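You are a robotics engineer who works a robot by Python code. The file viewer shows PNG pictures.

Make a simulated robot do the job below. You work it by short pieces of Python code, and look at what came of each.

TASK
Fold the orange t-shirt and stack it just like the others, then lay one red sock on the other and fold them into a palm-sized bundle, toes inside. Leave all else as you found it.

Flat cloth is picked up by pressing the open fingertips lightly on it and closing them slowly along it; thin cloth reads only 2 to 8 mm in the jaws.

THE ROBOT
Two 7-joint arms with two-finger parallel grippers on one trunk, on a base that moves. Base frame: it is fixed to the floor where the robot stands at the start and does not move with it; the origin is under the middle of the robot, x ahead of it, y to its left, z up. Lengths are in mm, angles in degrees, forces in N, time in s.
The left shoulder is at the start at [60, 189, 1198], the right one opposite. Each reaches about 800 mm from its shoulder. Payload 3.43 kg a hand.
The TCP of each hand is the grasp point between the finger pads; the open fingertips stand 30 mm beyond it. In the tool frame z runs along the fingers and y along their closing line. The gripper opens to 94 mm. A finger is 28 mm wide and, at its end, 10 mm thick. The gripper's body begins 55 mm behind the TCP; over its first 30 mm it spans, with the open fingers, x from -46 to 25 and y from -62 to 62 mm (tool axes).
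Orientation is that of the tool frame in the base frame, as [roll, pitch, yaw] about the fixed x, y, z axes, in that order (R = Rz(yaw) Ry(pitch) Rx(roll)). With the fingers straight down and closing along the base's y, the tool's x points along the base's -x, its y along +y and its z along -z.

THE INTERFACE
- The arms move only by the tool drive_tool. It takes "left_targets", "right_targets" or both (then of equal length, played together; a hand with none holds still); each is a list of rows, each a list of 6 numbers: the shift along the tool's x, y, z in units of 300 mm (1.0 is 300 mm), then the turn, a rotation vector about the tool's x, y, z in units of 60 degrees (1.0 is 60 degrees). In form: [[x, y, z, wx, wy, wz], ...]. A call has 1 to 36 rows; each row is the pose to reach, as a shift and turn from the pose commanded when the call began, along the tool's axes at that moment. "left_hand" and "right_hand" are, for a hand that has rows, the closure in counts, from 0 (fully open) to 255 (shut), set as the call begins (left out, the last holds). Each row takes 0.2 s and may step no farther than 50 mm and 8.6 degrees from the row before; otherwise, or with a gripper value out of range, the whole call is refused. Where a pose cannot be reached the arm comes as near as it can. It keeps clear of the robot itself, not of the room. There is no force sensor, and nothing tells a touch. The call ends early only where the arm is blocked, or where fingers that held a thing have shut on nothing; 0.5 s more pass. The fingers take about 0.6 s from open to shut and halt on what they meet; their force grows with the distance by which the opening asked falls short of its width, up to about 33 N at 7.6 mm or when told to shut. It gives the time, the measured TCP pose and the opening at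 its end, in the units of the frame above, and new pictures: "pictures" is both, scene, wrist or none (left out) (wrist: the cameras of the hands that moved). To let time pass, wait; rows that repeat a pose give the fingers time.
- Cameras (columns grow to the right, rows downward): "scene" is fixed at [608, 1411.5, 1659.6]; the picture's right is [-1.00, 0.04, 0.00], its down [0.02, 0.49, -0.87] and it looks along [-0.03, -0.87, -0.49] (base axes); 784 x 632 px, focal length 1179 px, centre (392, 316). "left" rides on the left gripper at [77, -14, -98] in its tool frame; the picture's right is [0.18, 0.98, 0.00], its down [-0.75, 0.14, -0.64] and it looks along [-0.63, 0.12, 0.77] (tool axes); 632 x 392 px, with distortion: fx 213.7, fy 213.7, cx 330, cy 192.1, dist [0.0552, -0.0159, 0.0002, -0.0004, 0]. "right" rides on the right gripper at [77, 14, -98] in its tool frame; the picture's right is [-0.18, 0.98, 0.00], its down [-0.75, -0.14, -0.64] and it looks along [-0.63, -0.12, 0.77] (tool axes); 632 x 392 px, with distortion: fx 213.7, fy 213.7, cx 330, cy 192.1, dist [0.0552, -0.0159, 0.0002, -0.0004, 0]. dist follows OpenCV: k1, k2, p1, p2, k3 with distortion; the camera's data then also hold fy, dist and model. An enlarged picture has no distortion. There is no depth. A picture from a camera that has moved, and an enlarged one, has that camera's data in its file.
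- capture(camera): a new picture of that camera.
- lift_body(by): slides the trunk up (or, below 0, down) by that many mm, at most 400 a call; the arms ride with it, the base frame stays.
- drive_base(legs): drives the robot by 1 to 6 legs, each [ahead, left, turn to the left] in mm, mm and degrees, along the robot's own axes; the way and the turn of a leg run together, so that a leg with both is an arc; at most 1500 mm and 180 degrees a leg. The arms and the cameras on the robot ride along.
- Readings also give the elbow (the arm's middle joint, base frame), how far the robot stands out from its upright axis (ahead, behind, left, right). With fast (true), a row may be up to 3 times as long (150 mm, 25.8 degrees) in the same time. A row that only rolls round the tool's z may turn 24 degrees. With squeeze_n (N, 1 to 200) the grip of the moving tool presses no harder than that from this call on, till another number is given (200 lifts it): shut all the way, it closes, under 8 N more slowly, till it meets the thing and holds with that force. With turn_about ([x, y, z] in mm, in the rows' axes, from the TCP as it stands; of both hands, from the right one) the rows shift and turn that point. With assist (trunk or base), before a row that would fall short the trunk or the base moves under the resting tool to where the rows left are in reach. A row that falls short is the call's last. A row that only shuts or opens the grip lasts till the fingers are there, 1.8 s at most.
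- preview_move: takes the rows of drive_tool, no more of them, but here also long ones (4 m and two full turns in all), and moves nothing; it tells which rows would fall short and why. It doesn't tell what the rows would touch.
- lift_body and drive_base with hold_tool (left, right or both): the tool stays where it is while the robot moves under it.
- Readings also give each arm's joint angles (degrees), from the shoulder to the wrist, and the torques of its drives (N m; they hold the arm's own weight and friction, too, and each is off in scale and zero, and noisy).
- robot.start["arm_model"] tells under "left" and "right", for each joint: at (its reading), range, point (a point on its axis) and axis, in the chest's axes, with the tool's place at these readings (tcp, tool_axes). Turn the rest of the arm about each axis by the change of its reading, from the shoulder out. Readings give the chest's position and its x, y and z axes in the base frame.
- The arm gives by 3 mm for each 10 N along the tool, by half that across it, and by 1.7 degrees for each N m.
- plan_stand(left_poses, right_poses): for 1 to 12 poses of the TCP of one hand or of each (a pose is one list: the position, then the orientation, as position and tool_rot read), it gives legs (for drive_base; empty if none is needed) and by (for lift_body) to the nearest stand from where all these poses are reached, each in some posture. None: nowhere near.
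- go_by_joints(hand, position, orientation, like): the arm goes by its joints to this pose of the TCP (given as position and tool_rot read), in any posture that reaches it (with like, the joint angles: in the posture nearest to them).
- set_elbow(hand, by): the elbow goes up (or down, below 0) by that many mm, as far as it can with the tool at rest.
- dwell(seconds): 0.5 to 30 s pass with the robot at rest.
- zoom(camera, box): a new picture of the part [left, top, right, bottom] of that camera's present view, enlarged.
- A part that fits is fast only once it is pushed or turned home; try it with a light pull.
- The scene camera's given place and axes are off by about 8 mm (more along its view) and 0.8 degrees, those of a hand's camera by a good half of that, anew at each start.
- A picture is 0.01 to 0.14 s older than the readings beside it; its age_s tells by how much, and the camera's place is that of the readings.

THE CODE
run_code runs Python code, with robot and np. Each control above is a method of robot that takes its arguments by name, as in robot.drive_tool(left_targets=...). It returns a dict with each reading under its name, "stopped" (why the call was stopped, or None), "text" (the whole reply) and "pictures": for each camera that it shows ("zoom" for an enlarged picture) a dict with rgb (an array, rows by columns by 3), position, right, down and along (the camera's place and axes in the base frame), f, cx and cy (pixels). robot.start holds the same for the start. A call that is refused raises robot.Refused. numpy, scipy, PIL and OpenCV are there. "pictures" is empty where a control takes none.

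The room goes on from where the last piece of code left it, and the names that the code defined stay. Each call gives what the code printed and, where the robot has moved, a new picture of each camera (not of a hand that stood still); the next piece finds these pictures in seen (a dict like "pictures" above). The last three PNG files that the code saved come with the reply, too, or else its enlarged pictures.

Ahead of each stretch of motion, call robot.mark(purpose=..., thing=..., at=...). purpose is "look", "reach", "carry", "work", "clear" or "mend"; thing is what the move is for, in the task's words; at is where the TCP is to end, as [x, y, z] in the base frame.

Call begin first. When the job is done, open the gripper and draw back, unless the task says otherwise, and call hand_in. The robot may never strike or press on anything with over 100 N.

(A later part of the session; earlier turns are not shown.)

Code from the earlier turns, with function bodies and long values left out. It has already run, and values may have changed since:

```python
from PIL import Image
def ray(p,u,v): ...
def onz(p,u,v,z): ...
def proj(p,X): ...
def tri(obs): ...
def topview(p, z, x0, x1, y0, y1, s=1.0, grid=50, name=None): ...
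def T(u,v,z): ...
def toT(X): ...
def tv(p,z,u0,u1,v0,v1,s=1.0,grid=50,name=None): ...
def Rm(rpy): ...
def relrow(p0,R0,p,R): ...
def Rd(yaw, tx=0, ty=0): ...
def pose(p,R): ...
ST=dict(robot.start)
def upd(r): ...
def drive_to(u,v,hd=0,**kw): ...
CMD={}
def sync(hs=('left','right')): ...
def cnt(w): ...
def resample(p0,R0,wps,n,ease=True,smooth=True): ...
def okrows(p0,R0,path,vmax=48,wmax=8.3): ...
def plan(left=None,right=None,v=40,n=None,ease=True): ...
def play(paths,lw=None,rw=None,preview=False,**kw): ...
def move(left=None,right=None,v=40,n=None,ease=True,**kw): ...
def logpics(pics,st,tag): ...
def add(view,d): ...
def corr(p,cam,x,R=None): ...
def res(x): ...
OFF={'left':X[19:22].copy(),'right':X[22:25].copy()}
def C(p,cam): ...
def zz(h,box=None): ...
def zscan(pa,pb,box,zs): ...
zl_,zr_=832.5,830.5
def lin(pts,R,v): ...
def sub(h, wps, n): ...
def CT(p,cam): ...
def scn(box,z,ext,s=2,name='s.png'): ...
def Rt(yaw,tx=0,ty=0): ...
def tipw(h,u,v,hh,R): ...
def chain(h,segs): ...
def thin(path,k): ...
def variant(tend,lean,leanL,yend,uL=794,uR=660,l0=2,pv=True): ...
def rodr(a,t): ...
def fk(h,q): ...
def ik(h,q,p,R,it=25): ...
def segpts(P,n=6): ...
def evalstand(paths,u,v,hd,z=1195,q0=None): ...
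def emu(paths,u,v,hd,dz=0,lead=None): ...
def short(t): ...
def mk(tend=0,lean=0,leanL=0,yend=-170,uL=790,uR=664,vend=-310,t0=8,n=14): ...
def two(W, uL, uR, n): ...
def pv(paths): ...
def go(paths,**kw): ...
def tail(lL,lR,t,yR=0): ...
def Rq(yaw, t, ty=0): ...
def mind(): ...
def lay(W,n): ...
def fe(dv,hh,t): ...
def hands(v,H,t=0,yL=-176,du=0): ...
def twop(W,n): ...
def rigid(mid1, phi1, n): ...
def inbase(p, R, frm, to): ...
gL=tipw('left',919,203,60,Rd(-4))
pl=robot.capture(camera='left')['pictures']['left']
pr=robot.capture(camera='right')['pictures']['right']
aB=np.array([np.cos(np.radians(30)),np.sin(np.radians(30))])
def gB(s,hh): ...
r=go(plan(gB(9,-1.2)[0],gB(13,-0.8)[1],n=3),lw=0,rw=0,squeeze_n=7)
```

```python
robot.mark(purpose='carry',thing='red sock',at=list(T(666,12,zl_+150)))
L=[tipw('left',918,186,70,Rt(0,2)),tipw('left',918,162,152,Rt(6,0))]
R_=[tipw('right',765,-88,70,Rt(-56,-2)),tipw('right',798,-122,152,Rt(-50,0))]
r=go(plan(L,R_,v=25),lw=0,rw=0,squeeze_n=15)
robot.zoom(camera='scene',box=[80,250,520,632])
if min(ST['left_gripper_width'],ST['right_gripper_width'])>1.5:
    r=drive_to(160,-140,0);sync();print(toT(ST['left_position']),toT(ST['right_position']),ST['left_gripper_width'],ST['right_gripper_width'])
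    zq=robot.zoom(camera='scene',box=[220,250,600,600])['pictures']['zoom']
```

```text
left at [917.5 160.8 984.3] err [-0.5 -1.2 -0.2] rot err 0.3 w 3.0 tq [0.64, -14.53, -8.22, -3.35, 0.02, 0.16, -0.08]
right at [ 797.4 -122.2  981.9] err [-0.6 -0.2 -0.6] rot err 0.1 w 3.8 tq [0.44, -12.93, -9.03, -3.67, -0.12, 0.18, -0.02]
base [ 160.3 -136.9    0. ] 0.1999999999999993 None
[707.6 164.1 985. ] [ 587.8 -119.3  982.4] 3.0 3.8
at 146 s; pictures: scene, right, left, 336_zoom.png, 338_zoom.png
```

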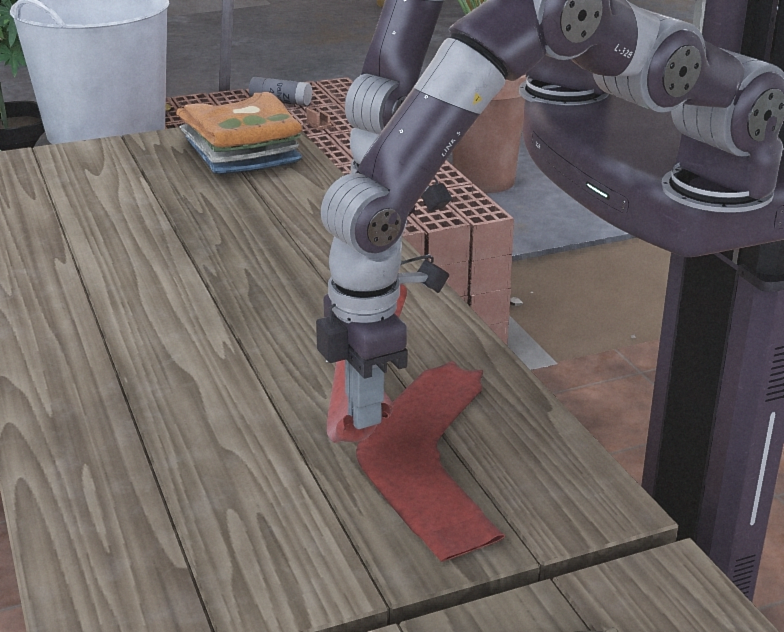

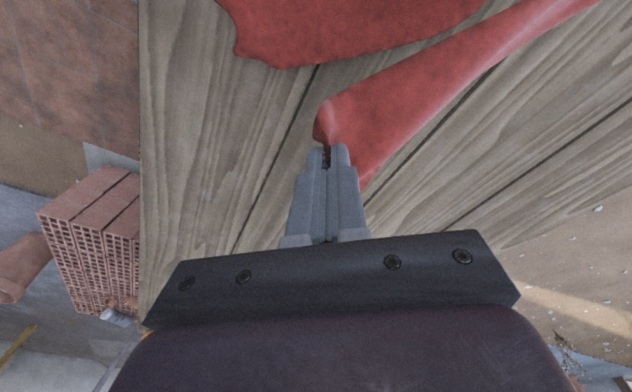

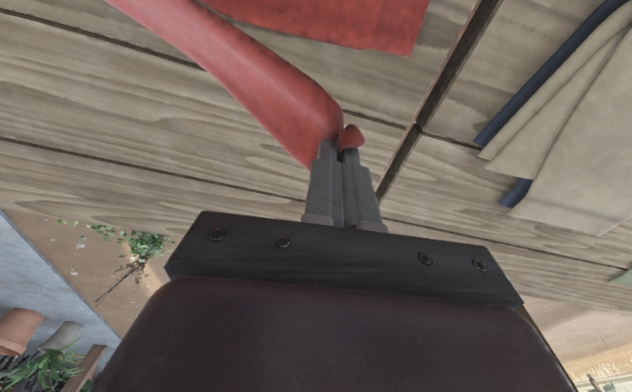

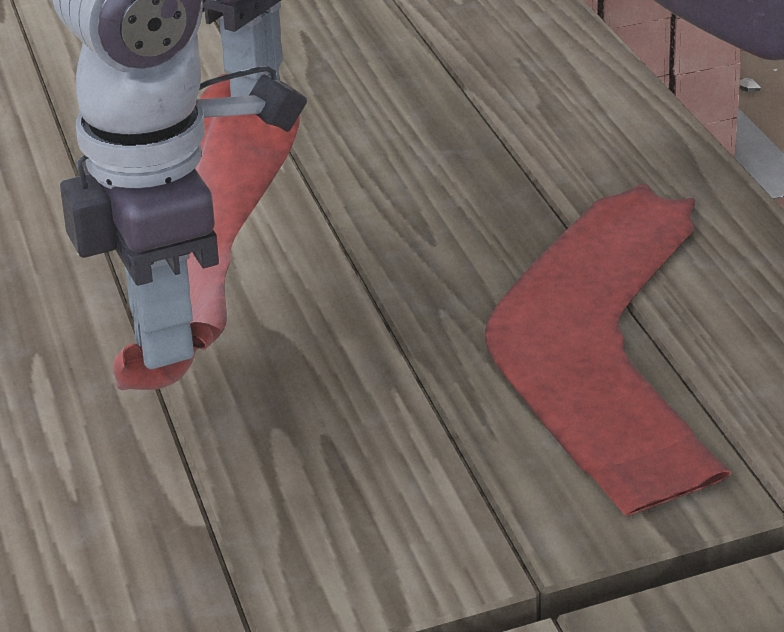

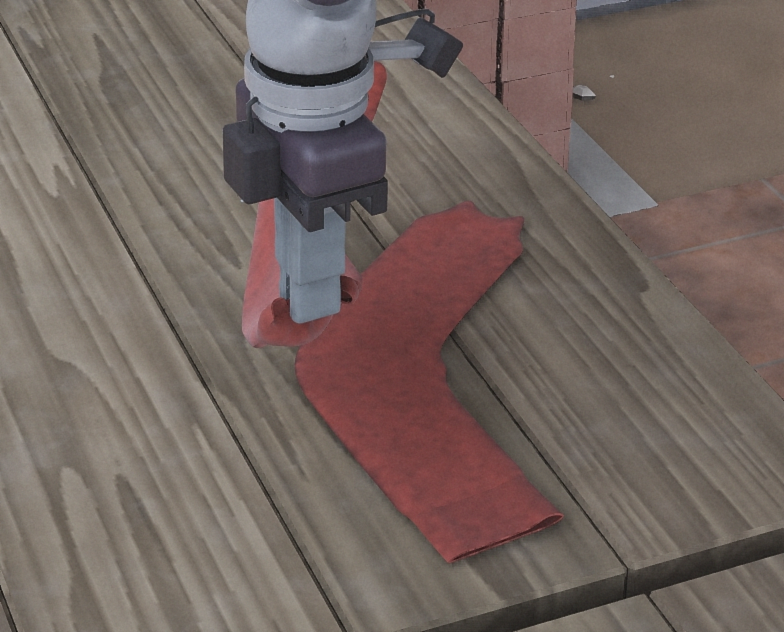

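```python
nA=np.array([.92,-.39]);fL=np.array([615.6,201.3+3])-toT(OFF['left'])[:2];fR=np.array([495.3-2,-83.5-2])-toT(OFF['right'])[:2]
def lb(n,hh): return tipw('left',*(fL+nA*n),hh,Rt(7,0)),tipw('right',*(fR+nA*n),hh,Rt(-50,0))
def lbp(W,n):
    hs=[lb(*w) for w in W];return {'left':sub('left',[x[0] for x in hs],n),'right':sub('right',[x[1] for x in hs],n)}
robot.mark(purpose='carry',thing='red sock',at=list(lb(0,10)[0][0]))
r=go(lbp([(114,135),(110,108),(86,86),(50,58)],10),pictures='wrist')
zq=robot.zoom(camera='scene',box=[280,280,560,600])['pictures']['zoom'];Image.fromarray(zq['rgb']).save('z.png')
tv(CT(r['pictures']['left'],'left'),804,520,760,-40,300,s=2.5,name='a.png');tv(CT(r['pictures']['right'],'right'),804,400,720,-200,120,s=2.5,name='b.png');
```

```text
left at [660.  183.3 889.9] err [ 0.8  0.2 -0.6] rot err 0.2 w 3.0 tq [0.01, -13.6, -7.77, -2.3, -0.07, 0.15, 0.0]
right at [ 544.  -104.   887.5] err [ 1.6  0.4 -1. ] rot err 0.2 w 3.8 tq [0.58, -13.33, -8.25, -2.25, -0.05, 0.21, -0.04]
at 149 s; pictures: scene, right, left, z.png, a.png, b.png
```

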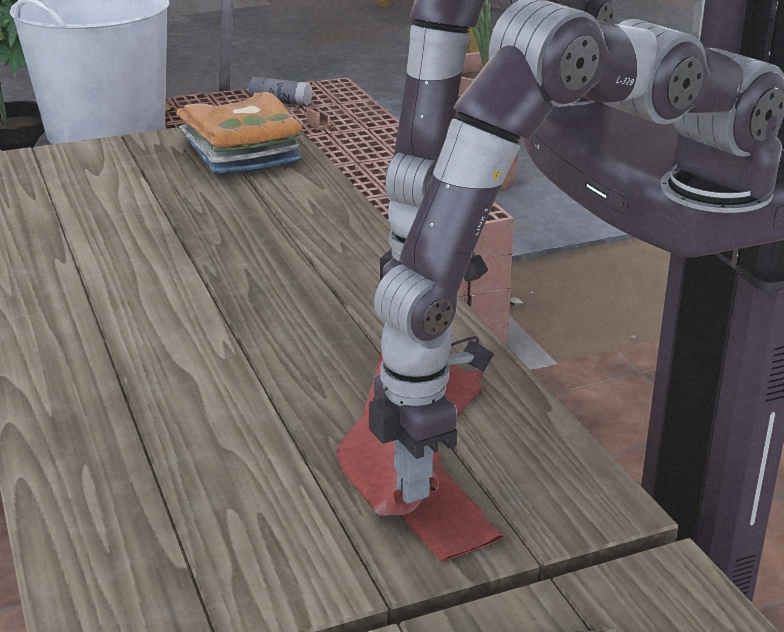

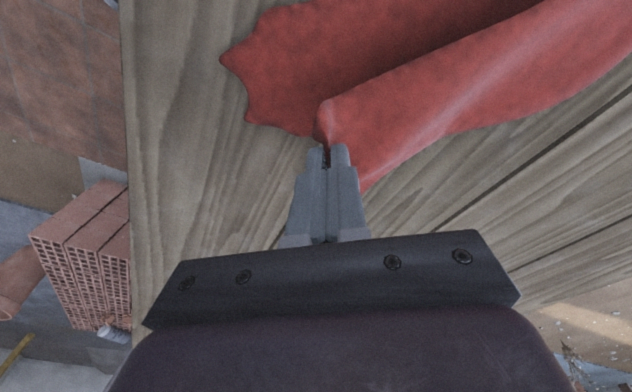

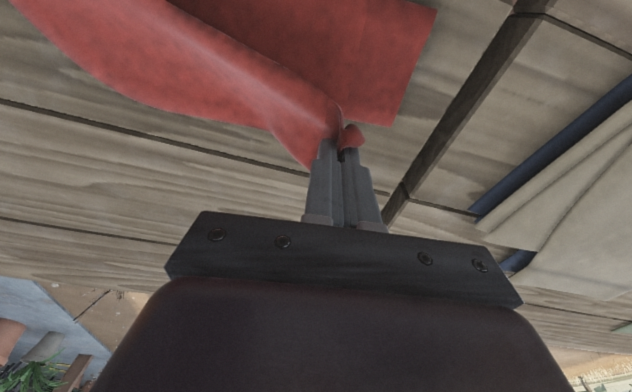

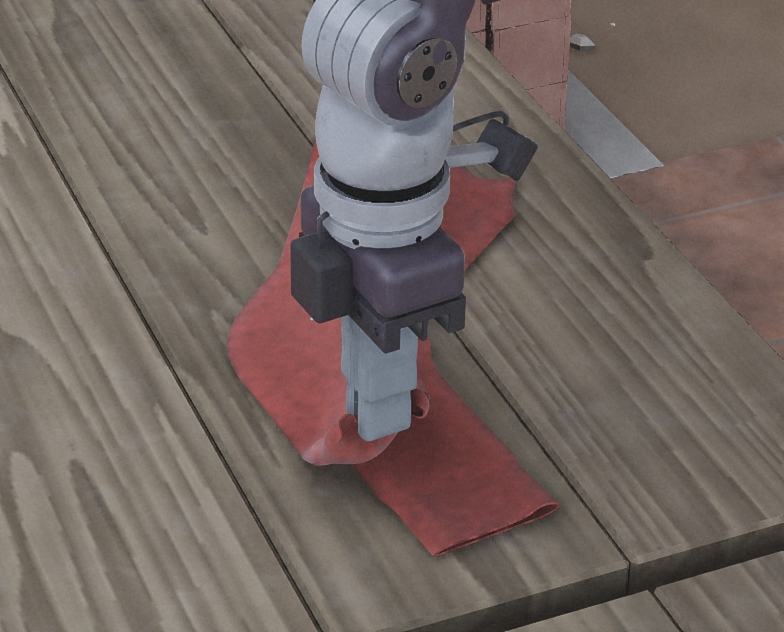

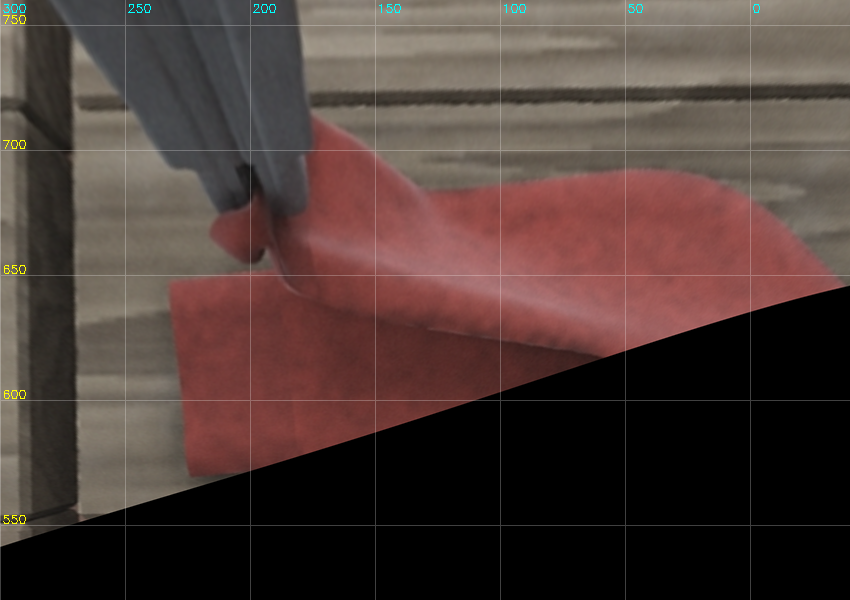

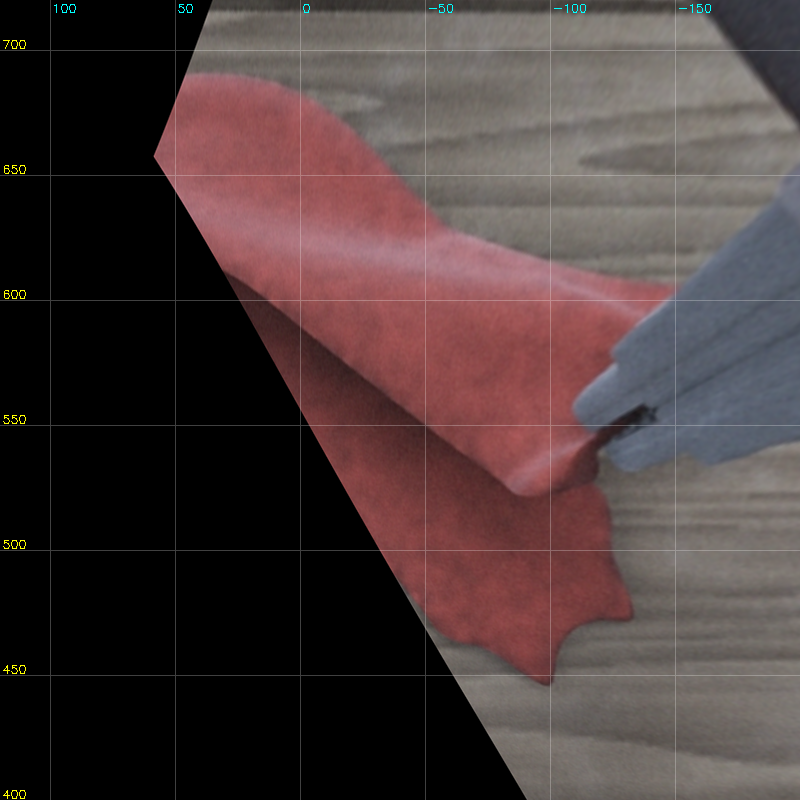

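```python
fL=fL-np.array([4,3]);fR=fR-np.array([3.5,4.5])
r=go(lbp([(18,62),(2,42),(0,14)],8),pictures='wrist')
zq=robot.zoom(camera='scene',box=[280,280,560,600])['pictures']['zoom'];Image.fromarray(zq['rgb']).save('z.png')
tv(CT(r['pictures']['left'],'left'),804,520,760,-40,300,s=2.5,name='a.png');tv(CT(r['pictures']['right'],'right'),804,400,720,-200,120,s=2.5,name='b.png');
```

```text
left at [609.5 199.4 846.2] err [ 0.3 -0.2 -0.3] rot err 0.2 w 3.0 tq [-0.03, -12.96, -6.6, -1.08, -0.15, 0.07, -0.04]
right at [494.5 -89.2 843.8] err [ 1.6  0.2 -0.7] rot err 0.2 w 3.8 tq [0.12, -13.23, -7.66, -1.15, -0.19, 0.08, 0.03]
at 151 s; pictures: scene, right, left, z.png, a.png, b.png
```

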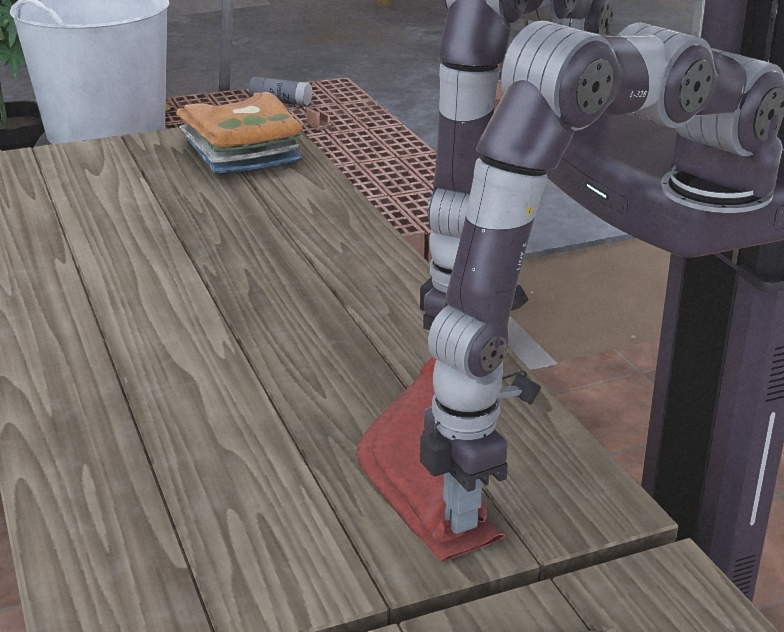

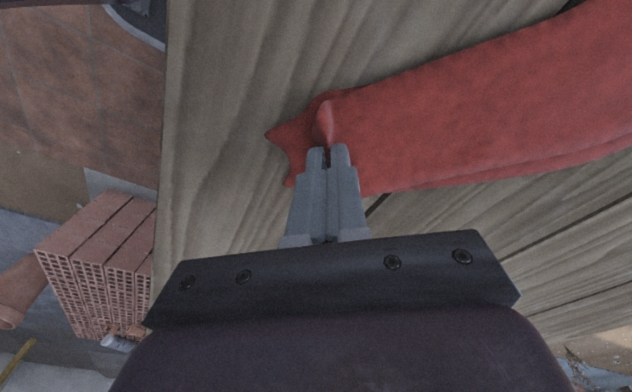

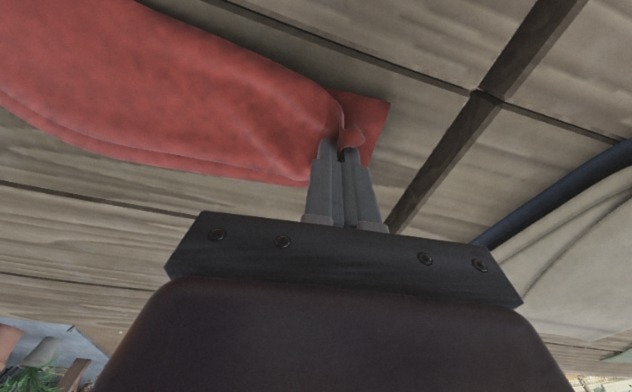

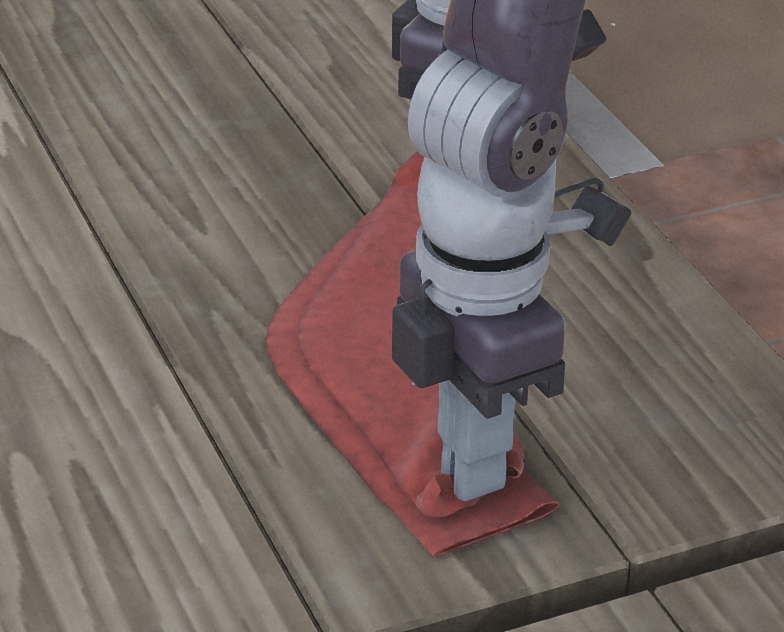

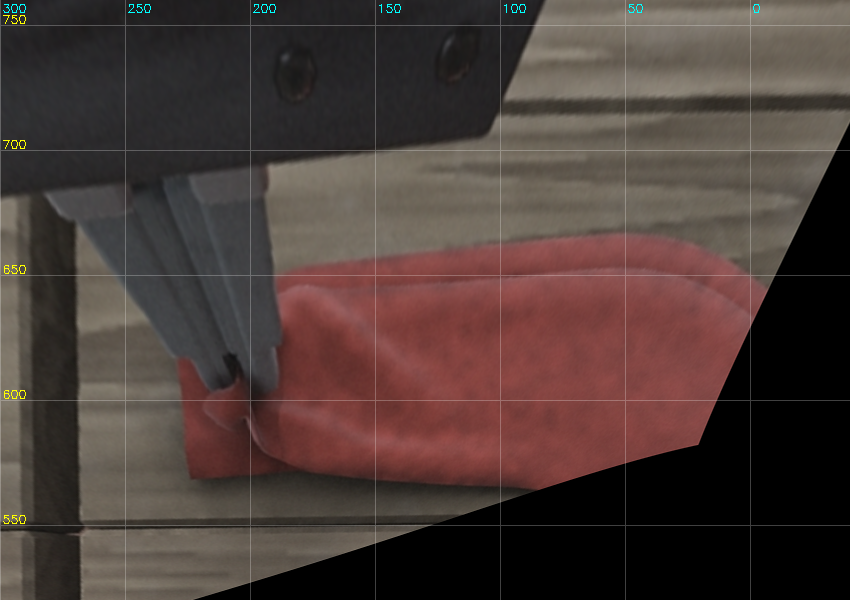

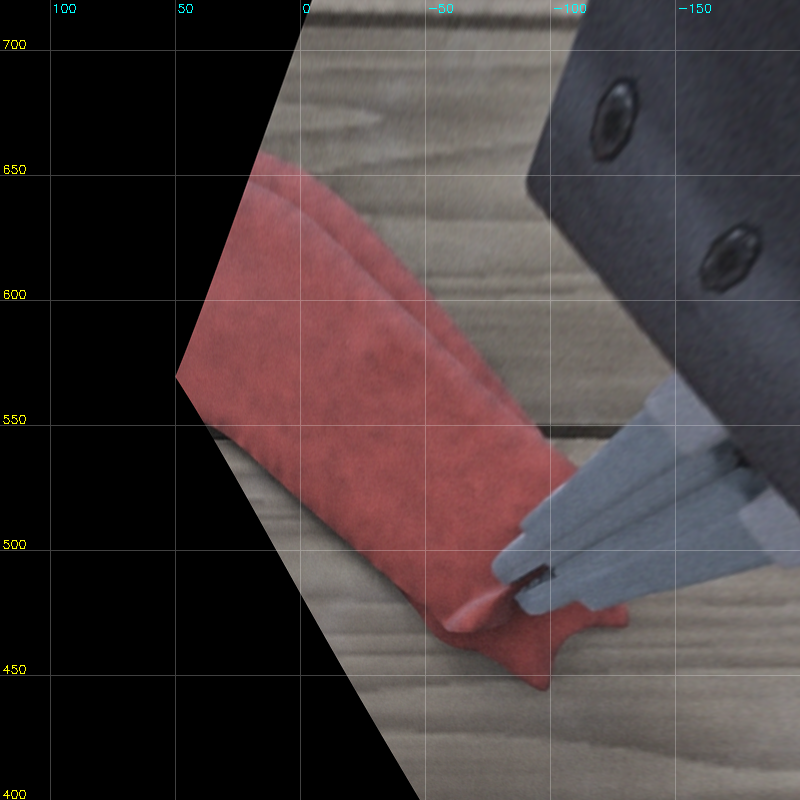

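```python
aC=np.array([-.12,.99]);aT=-np.array([np.cos(np.radians(40)),np.sin(np.radians(40))])
def le(s,hh): return tipw('left',*(fL+aC*s),hh,Rt(7,0)),tipw('right',*(fR+aT*s+nA*2),hh,Rt(-50,0))
r=go(plan([le(3,9)[0]],[le(3,9)[1]],n=2))
robot.mark(purpose='clear',thing='red sock',at=list(le(25,45)[0][0]))
hs=[le(5,9),le(25,10),le(42,13),le(32,45)]
r=go({'left':sub('left',[x[0] for x in hs],8),'right':sub('right',[x[1] for x in hs],8)},lw=30,rw=30,pictures='wrist')
zq=robot.zoom(camera='scene',box=[320,330,560,600])['pictures']['zoom'];Image.fromarray(zq['rgb']).save('z.png')
tv(CT(r['pictures']['left'],'left'),804,520,760,-40,300,s=2.5,name='a.png');tv(CT(r['pictures']['right'],'right'),804,400,720,-200,120,s=2.5,name='b.png');
```

```text
left at [609.2 203.  840.7] err [ 0.3  0.4 -0.8] rot err 0.3 w 3.0 tq [0.51, -13.45, -6.54, -1.28, -0.09, 0.0, -0.04]
right at [493.1 -92.3 839.2] err [ 0.6 -0.2 -0.3] rot err 0.2 w 3.8 tq [0.32, -13.32, -7.81, -1.44, -0.18, 0.2, 0.02]
left at [606.  231.2 876.7] err [ 0.6 -0.1 -0.8] rot err 0.3 w 30.0 tq [0.7, -12.64, -7.11, -1.85, 0.06, 0.13, -0.13]
right at [ 470.9 -110.6  875.3] err [ 0.7  0.1 -0.2] rot err 0.1 w 29.8 tq [0.28, -11.34, -7.8, -1.62, -0.03, 0.22, -0.06]
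at 154 s; pictures: scene, right, left, z.png, a.png, b.png
```

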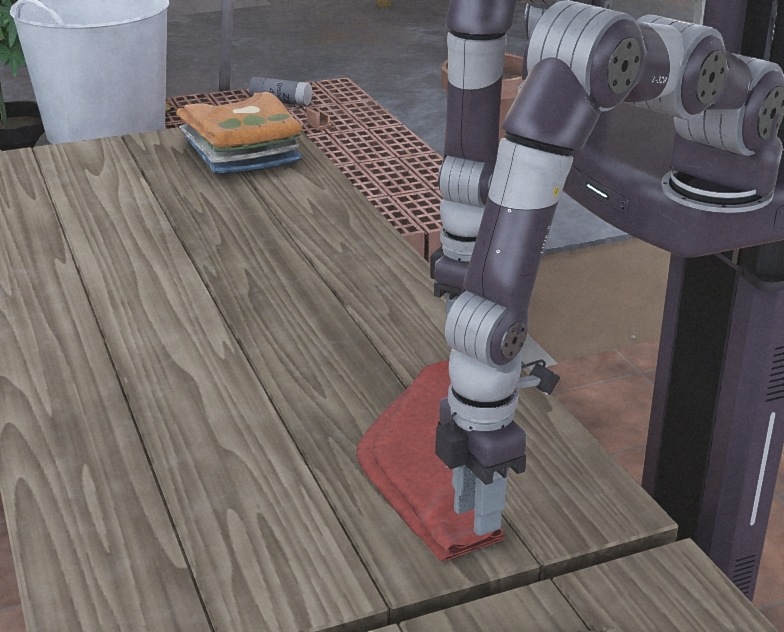

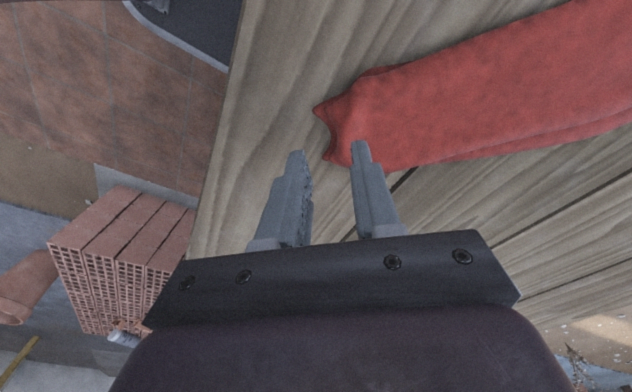

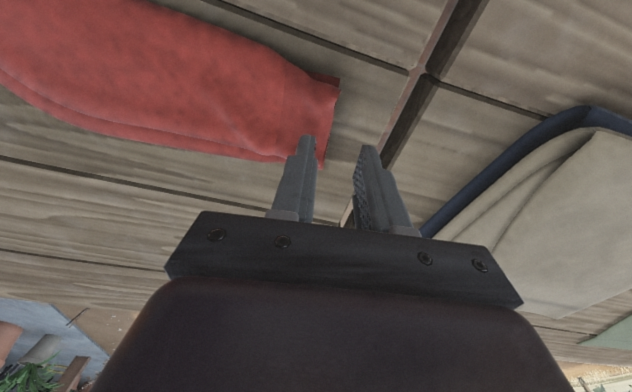

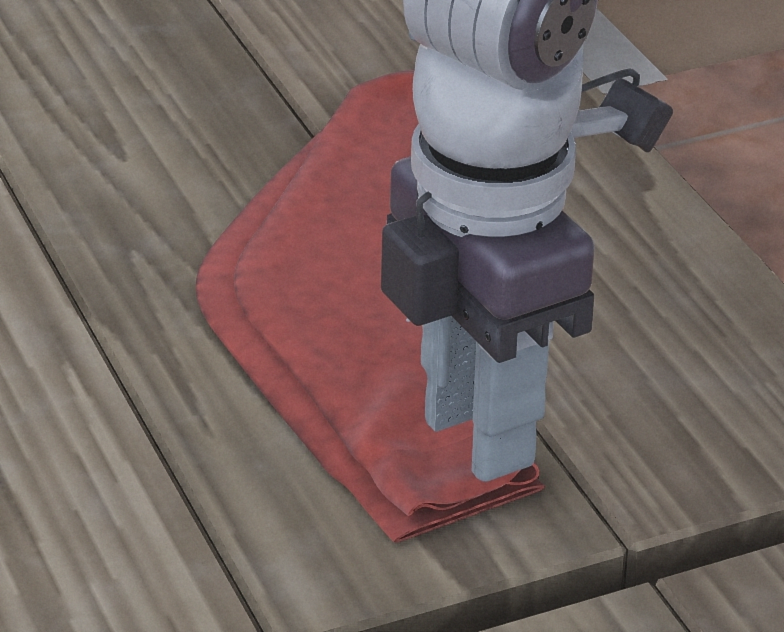

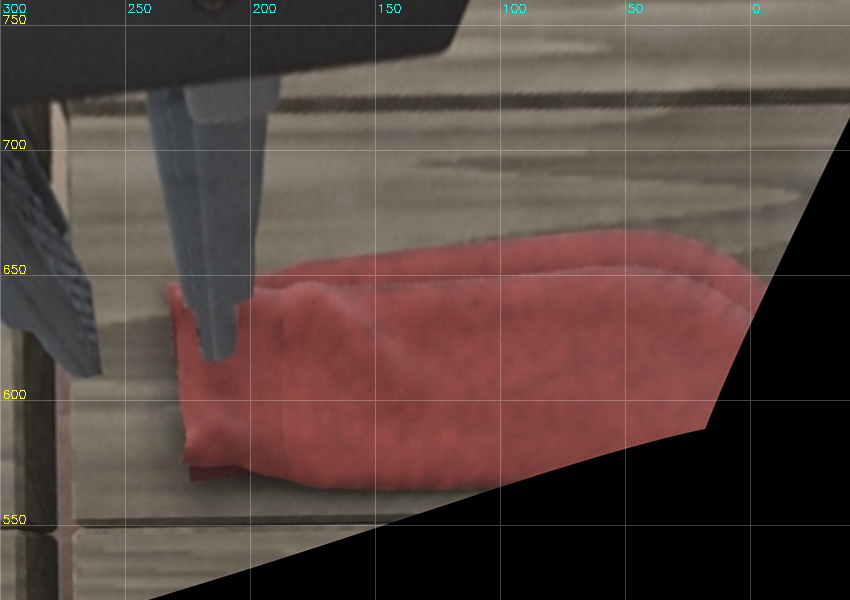

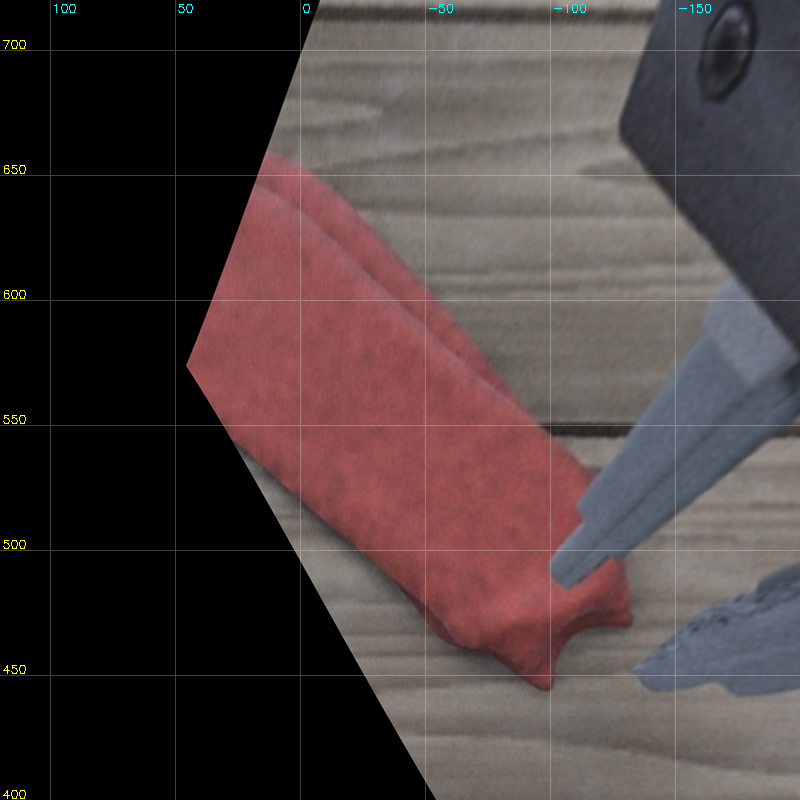

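```python
def gP(sL,sR,hh,t): return [tipw('left',*(np.array([607.7,209.4])-aC*sL),hh,Rt(7,t))],[tipw('right',*(np.array([479.5,-101.3])-aT*sR),hh,Rt(-50,-t))]
robot.mark(purpose='reach',thing='red socks',at=list(gP(0,0,0,6)[1][0][0]))
a=gP(0,0,22,6);b=gP(0,0,-0.9,6)
r=go(plan(a[0]+b[0],a[1]+b[1],v=16),lw=38,rw=46)
zz('left');zz('right');
robot.mark(purpose='work',thing='red socks',at=list(gP(0,13,0,6)[1][0][0]))
r=go(plan(*gP(4,7,-0.7,7.5),n=2),lw=23,rw=27,squeeze_n=7)
r=go(plan(*gP(9,13,0,8),n=3),lw=0,rw=0,squeeze_n=7)
zz('left');zz('right');
```

```text
left at [608.3 212.5 833.1] err [1.  0.  1.7] rot err 0.4 w 38.0 tq [-0.11, -11.83, -6.04, -1.27, 0.1, 0.05, -0.06]
right at [ 477.8 -103.1  831. ] err [0.7 0.2 1.6] rot err 0.2 w 45.8 tq [0.5, -10.06, -6.37, -0.5, -0.09, 0.12, 0.02]
left at [608.  209.8 832.5] err [0.3 0.5 1. ] rot err 0.2 w 20.8 tq [0.1, -11.41, -5.7, -1.17, -0.13, -0.33, -0.04]
right at [482.3 -99.6 830.5] err [ 0.5 -0.3  1. ] rot err 0.4 w 27.0 tq [0.15, -10.18, -6.96, -1.53, 0.01, -0.26, -0.08]
left at [609.  204.6 833.4] err [0.8 0.  1.2] rot err 0.2 w 5.5 tq [0.65, -11.66, -4.75, -0.44, 0.04, 0.18, -0.11]
right at [487.5 -94.2 830.9] err [1.2 1.4 0.7] rot err 0.5 w 7.5 tq [0.51, -10.22, -5.72, -0.22, -0.15, 0.2, 0.07]
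at 158 s; pictures: scene, right, left, 357_zoom.png, 362_zoom.png, 363_zoom.png
```

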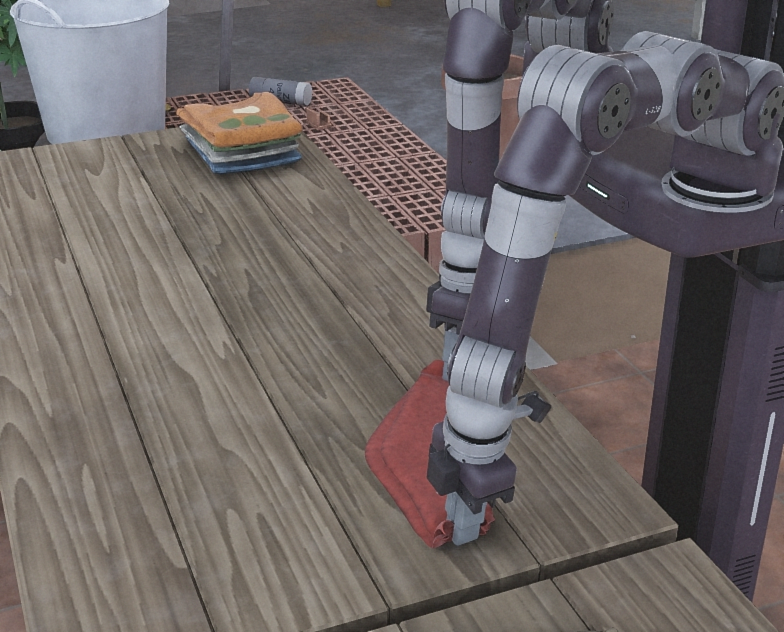

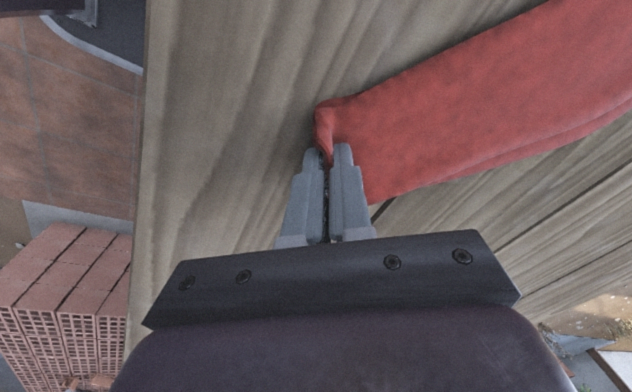

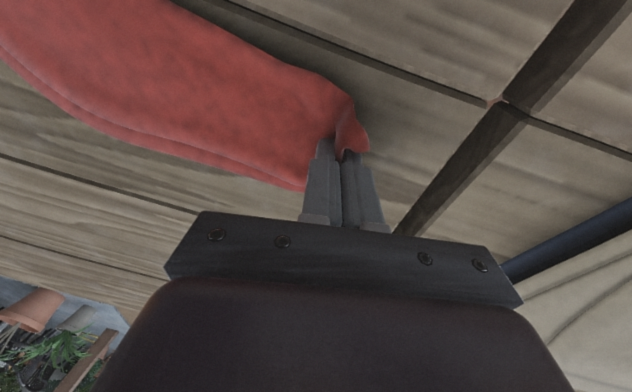

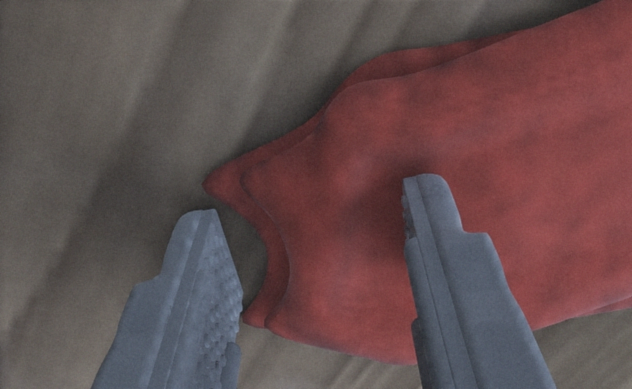

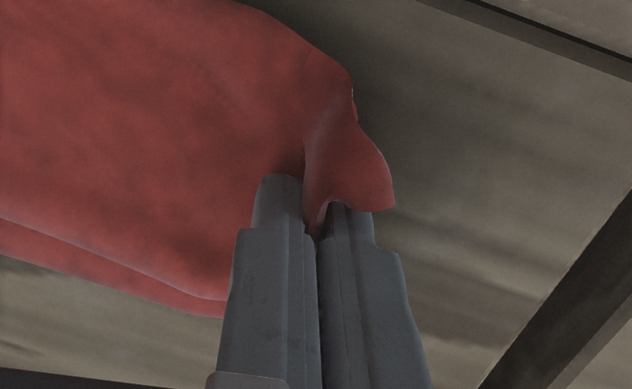

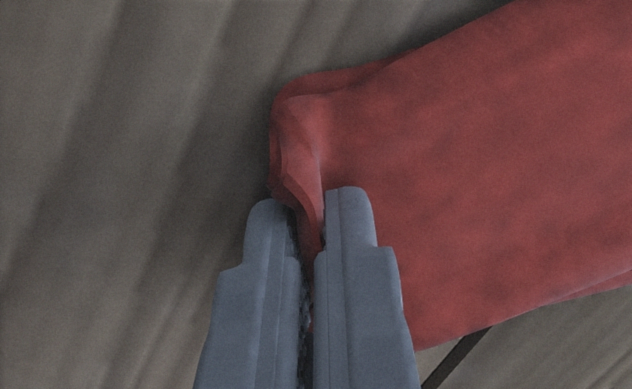

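```python
t0R=toT(CMD['right'][0]+CMD['right'][1][:,2]*30)[:2];aF=np.array([np.cos(np.radians(44)),np.sin(np.radians(44))])
def f1(s,hh,t=0): return tipw('right',*(t0R+aF*s),hh,Rt(-47,t))
W=[f1(12,24,-6),f1(35,46,-3),f1(66,54,0),f1(96,44,4),f1(116,26,8)]
robot.mark(purpose='work',thing='red socks',at=list(W[-1][0]))
r=go({'right':sub('right',W,13)},rw=0,squeeze_n=15,pictures='wrist')
pl=robot.capture(camera='left')['pictures']['left']
zq=robot.zoom(camera='scene',box=[320,330,560,600])['pictures']['zoom'];Image.fromarray(zq['rgb']).save('z.png')
tv(CT(pl,'left'),804,480,760,-100,300,s=2,name='a.png');tv(CT(r['pictures']['right'],'right'),806,440,720,-160,160,s=2.5,name='b.png');
```

```text
right at [577.4  -9.2 855.4] err [ 1.4  0.4 -0.8] rot err 0.2 w 5.8 tq [0.28, -16.2, -9.92, -3.63, -0.05, 0.28, 0.0]
at 161 s; pictures: scene, right, z.png, a.png, b.png
```

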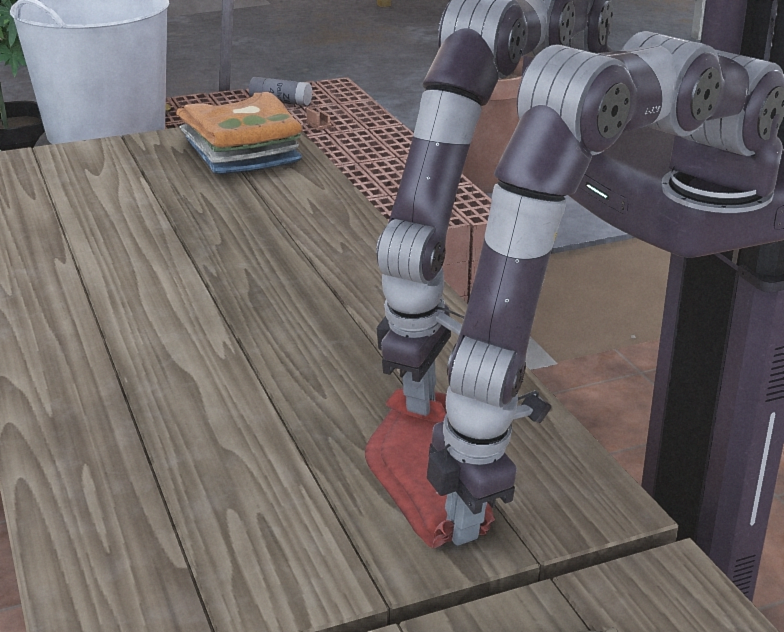

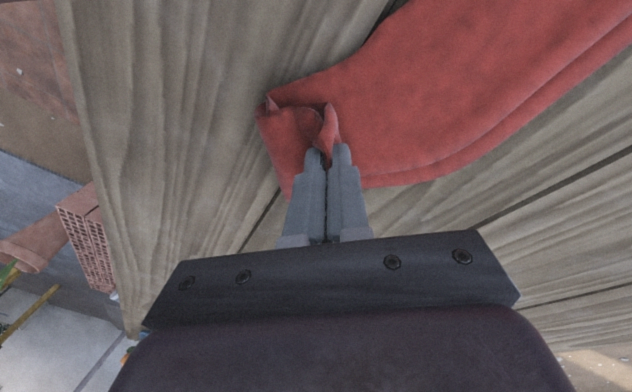

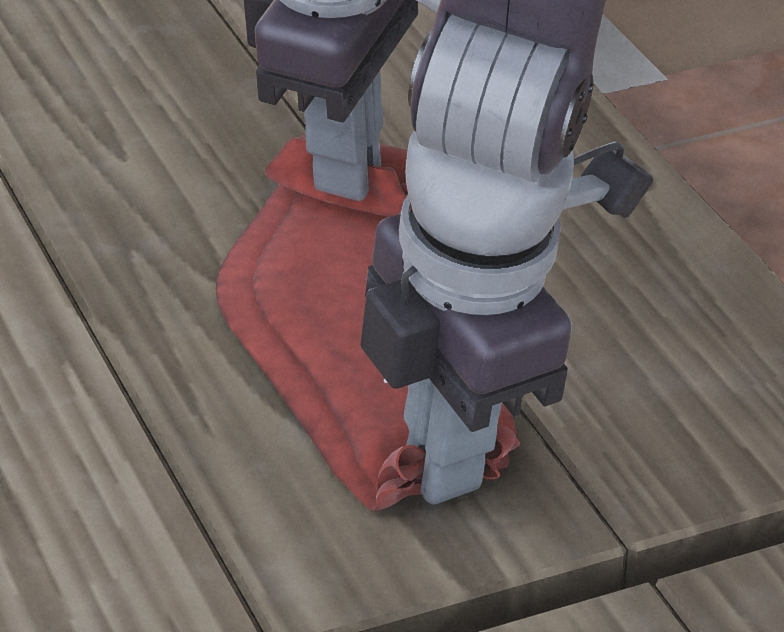

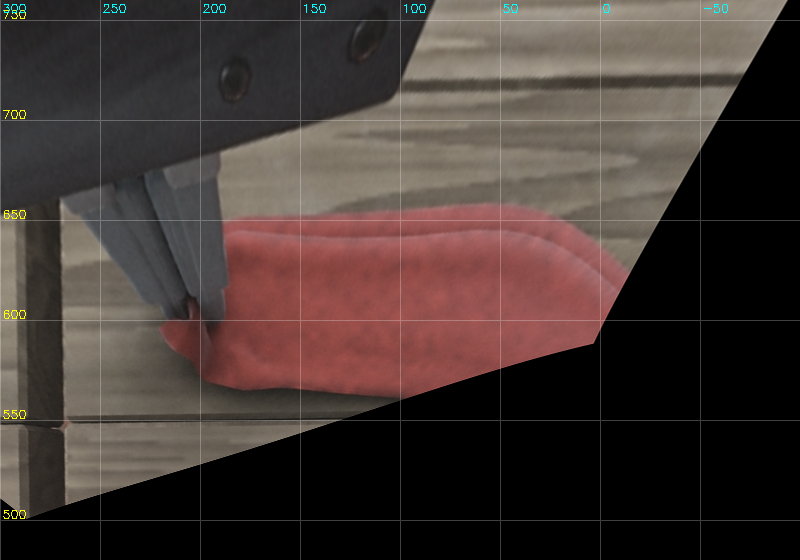

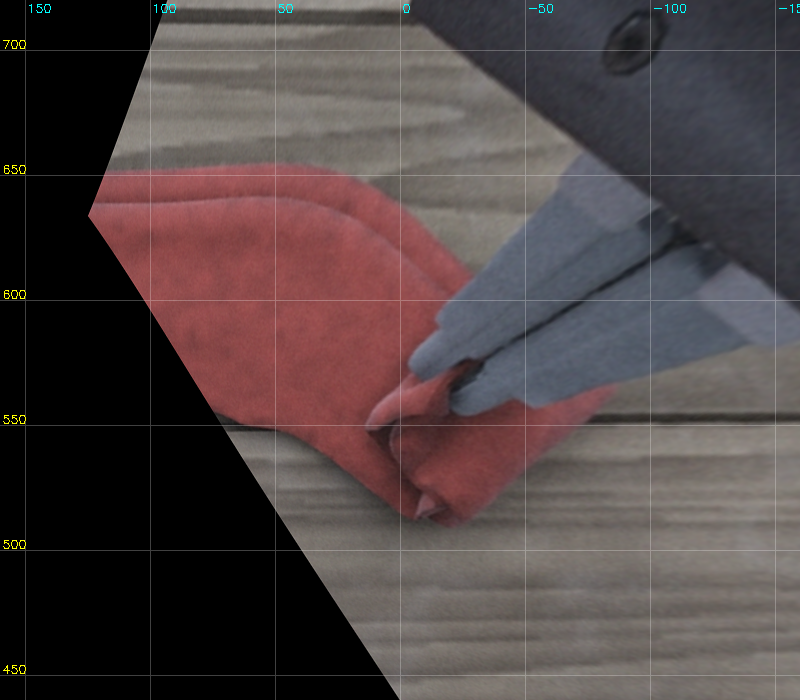

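```python
r=go(plan(right=[f1(122,16,8)],n=2))
robot.mark(purpose='clear',thing='red socks',at=list(T(520,-130,zr_+90)))
W=[f1(124,16,8),f1(145,17,6),f1(160,24,3),f1(140,65,0),tipw('right',535,-110,95,Rt(-47,0))]
r=go({'right':sub('right',W,12)},rw=30,pictures='wrist')
zq=robot.zoom(camera='scene',box=[320,330,560,600])['pictures']['zoom'];Image.fromarray(zq['rgb']).save('z.png')
tv(CT(r['pictures']['right'],'right'),808,440,720,-160,160,s=2.5,name='b.png');
```

```text
right at [581.2  -5.5 846. ] err [ 0.9 -0.2 -0.2] rot err 0.2 w 5.8 tq [0.43, -16.17, -9.74, -3.51, -0.1, 0.24, -0.02]
Traceback (most recent call last):
  File "code90", line 4, in <module>
    r=go({'right':sub('right',W,12)},rw=30,pictures='wrist')
  File "code61", line 8, in go
    return play(paths,**kw)
  File "code11", line 38, in play
    r=upd(robot.drive_tool(**a,**kw))
          ~~~~~~~~~~~~~~~~^^^^^^^^^^
Refused: row 11 steps farther than a row can; nothing moved
at 162 s; pictures: scene, right
```

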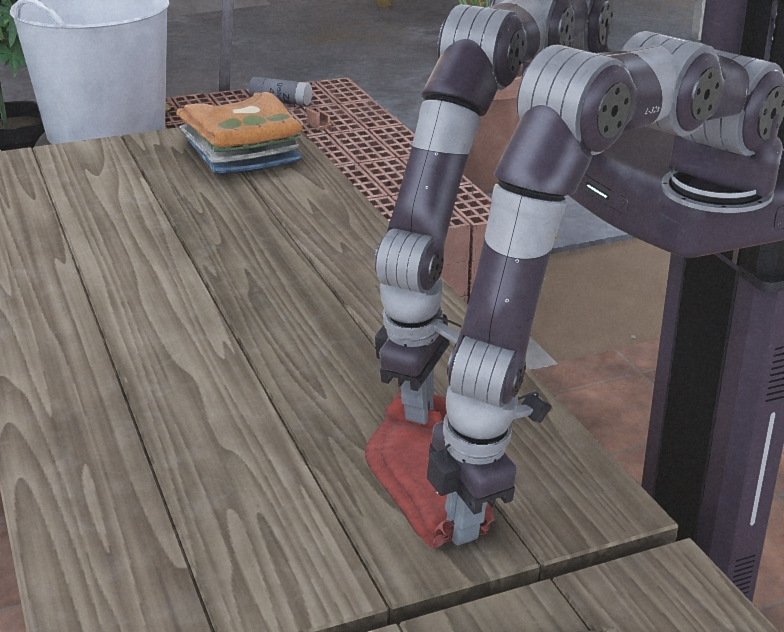

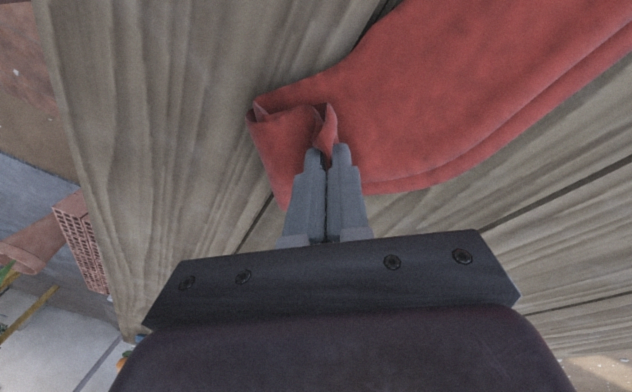

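```python
pa=chain('right',[([f1(124,16,8)],1),([f1(143,17,6),f1(152,26,3),f1(135,65,0),tipw('right',535,-110,95,Rt(-47,0))],11)])
print(okrows(*CMD['right'],pa))
r=go({'right':pa},rw=30,pictures='wrist')
zq=robot.zoom(camera='scene',box=[320,330,560,600])['pictures']['zoom'];Image.fromarray(zq['rgb']).save('z.png')
tv(CT(r['pictures']['right'],'right'),808,440,720,-160,160,s=2.5,name='b.png');
```

```text
True
right at [ 536.4 -110.5  925.2] err [ 1.4 -0.5 -0.3] rot err 0.2 w 29.8 tq [-0.08, -11.74, -8.64, -2.95, -0.15, 0.16, 0.02]
at 165 s; pictures: scene, right, z.png, b.png
```

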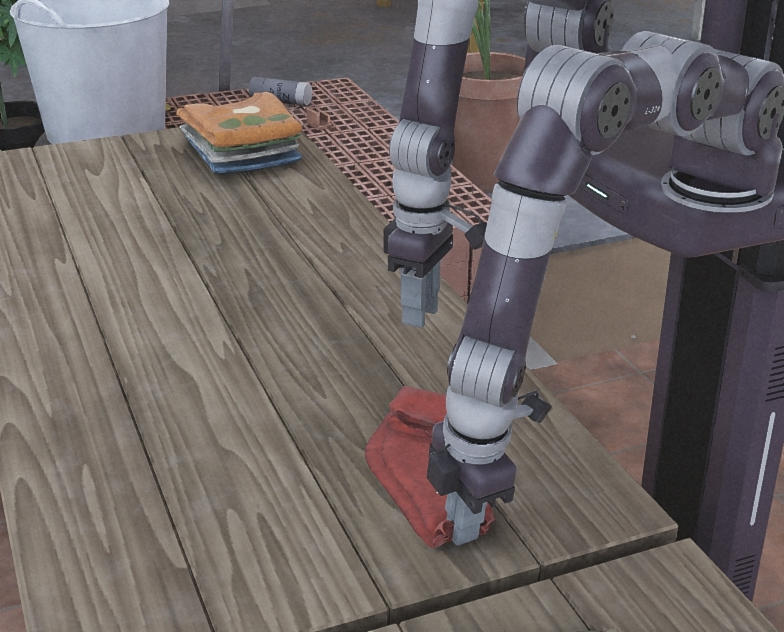

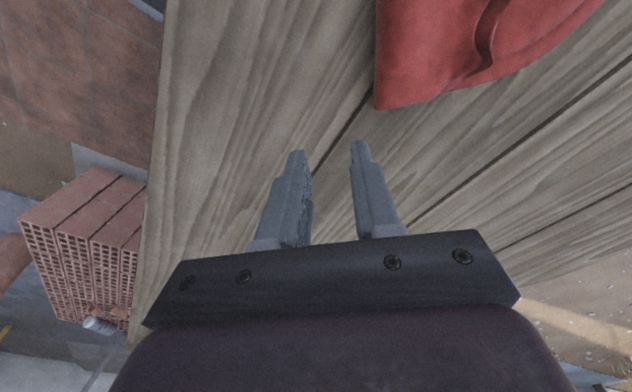

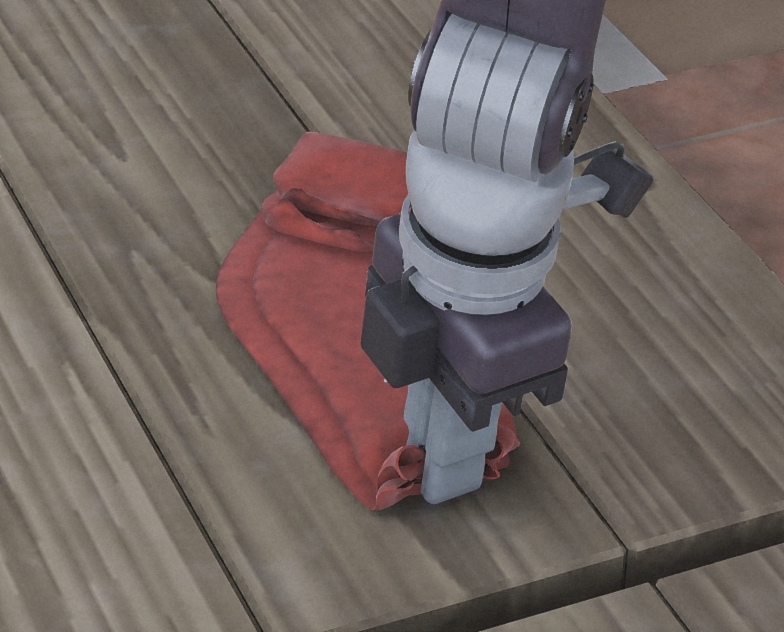

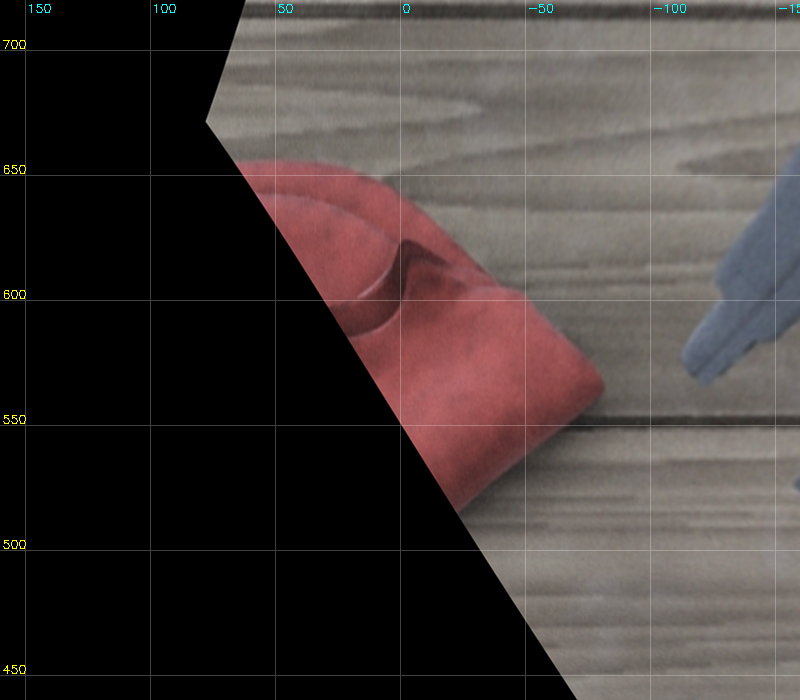

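```python
t0L=toT(CMD['left'][0]+CMD['left'][1][:,2]*30)[:2];print(t0L)
def f2(s,hh,t=0): return tipw('left',t0L[0]-s*0.02,t0L[1]-s,hh,Rt(3,t))
W=[f2(10,21,6),f2(30,40,3),f2(57,47,0),f2(84,39,-3),f2(101,25,-6)]
robot.mark(purpose='work',thing='red socks',at=list(W[-1][0]))
p={'left':sub('left',W,12),'right':resample(*CMD['right'],[tipw('right',530,-290,130,Rt(-30,0))],12)}
r=go(p,lw=0,squeeze_n=15,pictures='wrist')
zq=robot.zoom(camera='scene',box=[320,330,560,600])['pictures']['zoom'];Image.fromarray(zq['rgb']).save('z.png')
tv(CT(r['pictures']['left'],'left'),808,480,740,-100,240,s=2.5,name='a.png');
```

```text
[608.8 200.5]
left at [608.2  96.1 856.8] err [ 1.2 -0.3 -0.5] rot err 0.3 w 4.8 tq [0.45, -12.58, -6.54, -0.65, -0.02, 0.15, -0.11]
right at [ 531.9 -289.8  959.8] err [ 1.9  0.2 -0.7] rot err 0.3 w 29.8 tq [0.0, -10.05, -7.35, -2.19, -0.12, 0.12, 0.03]
at 169 s; pictures: scene, right, left, z.png, a.png
```

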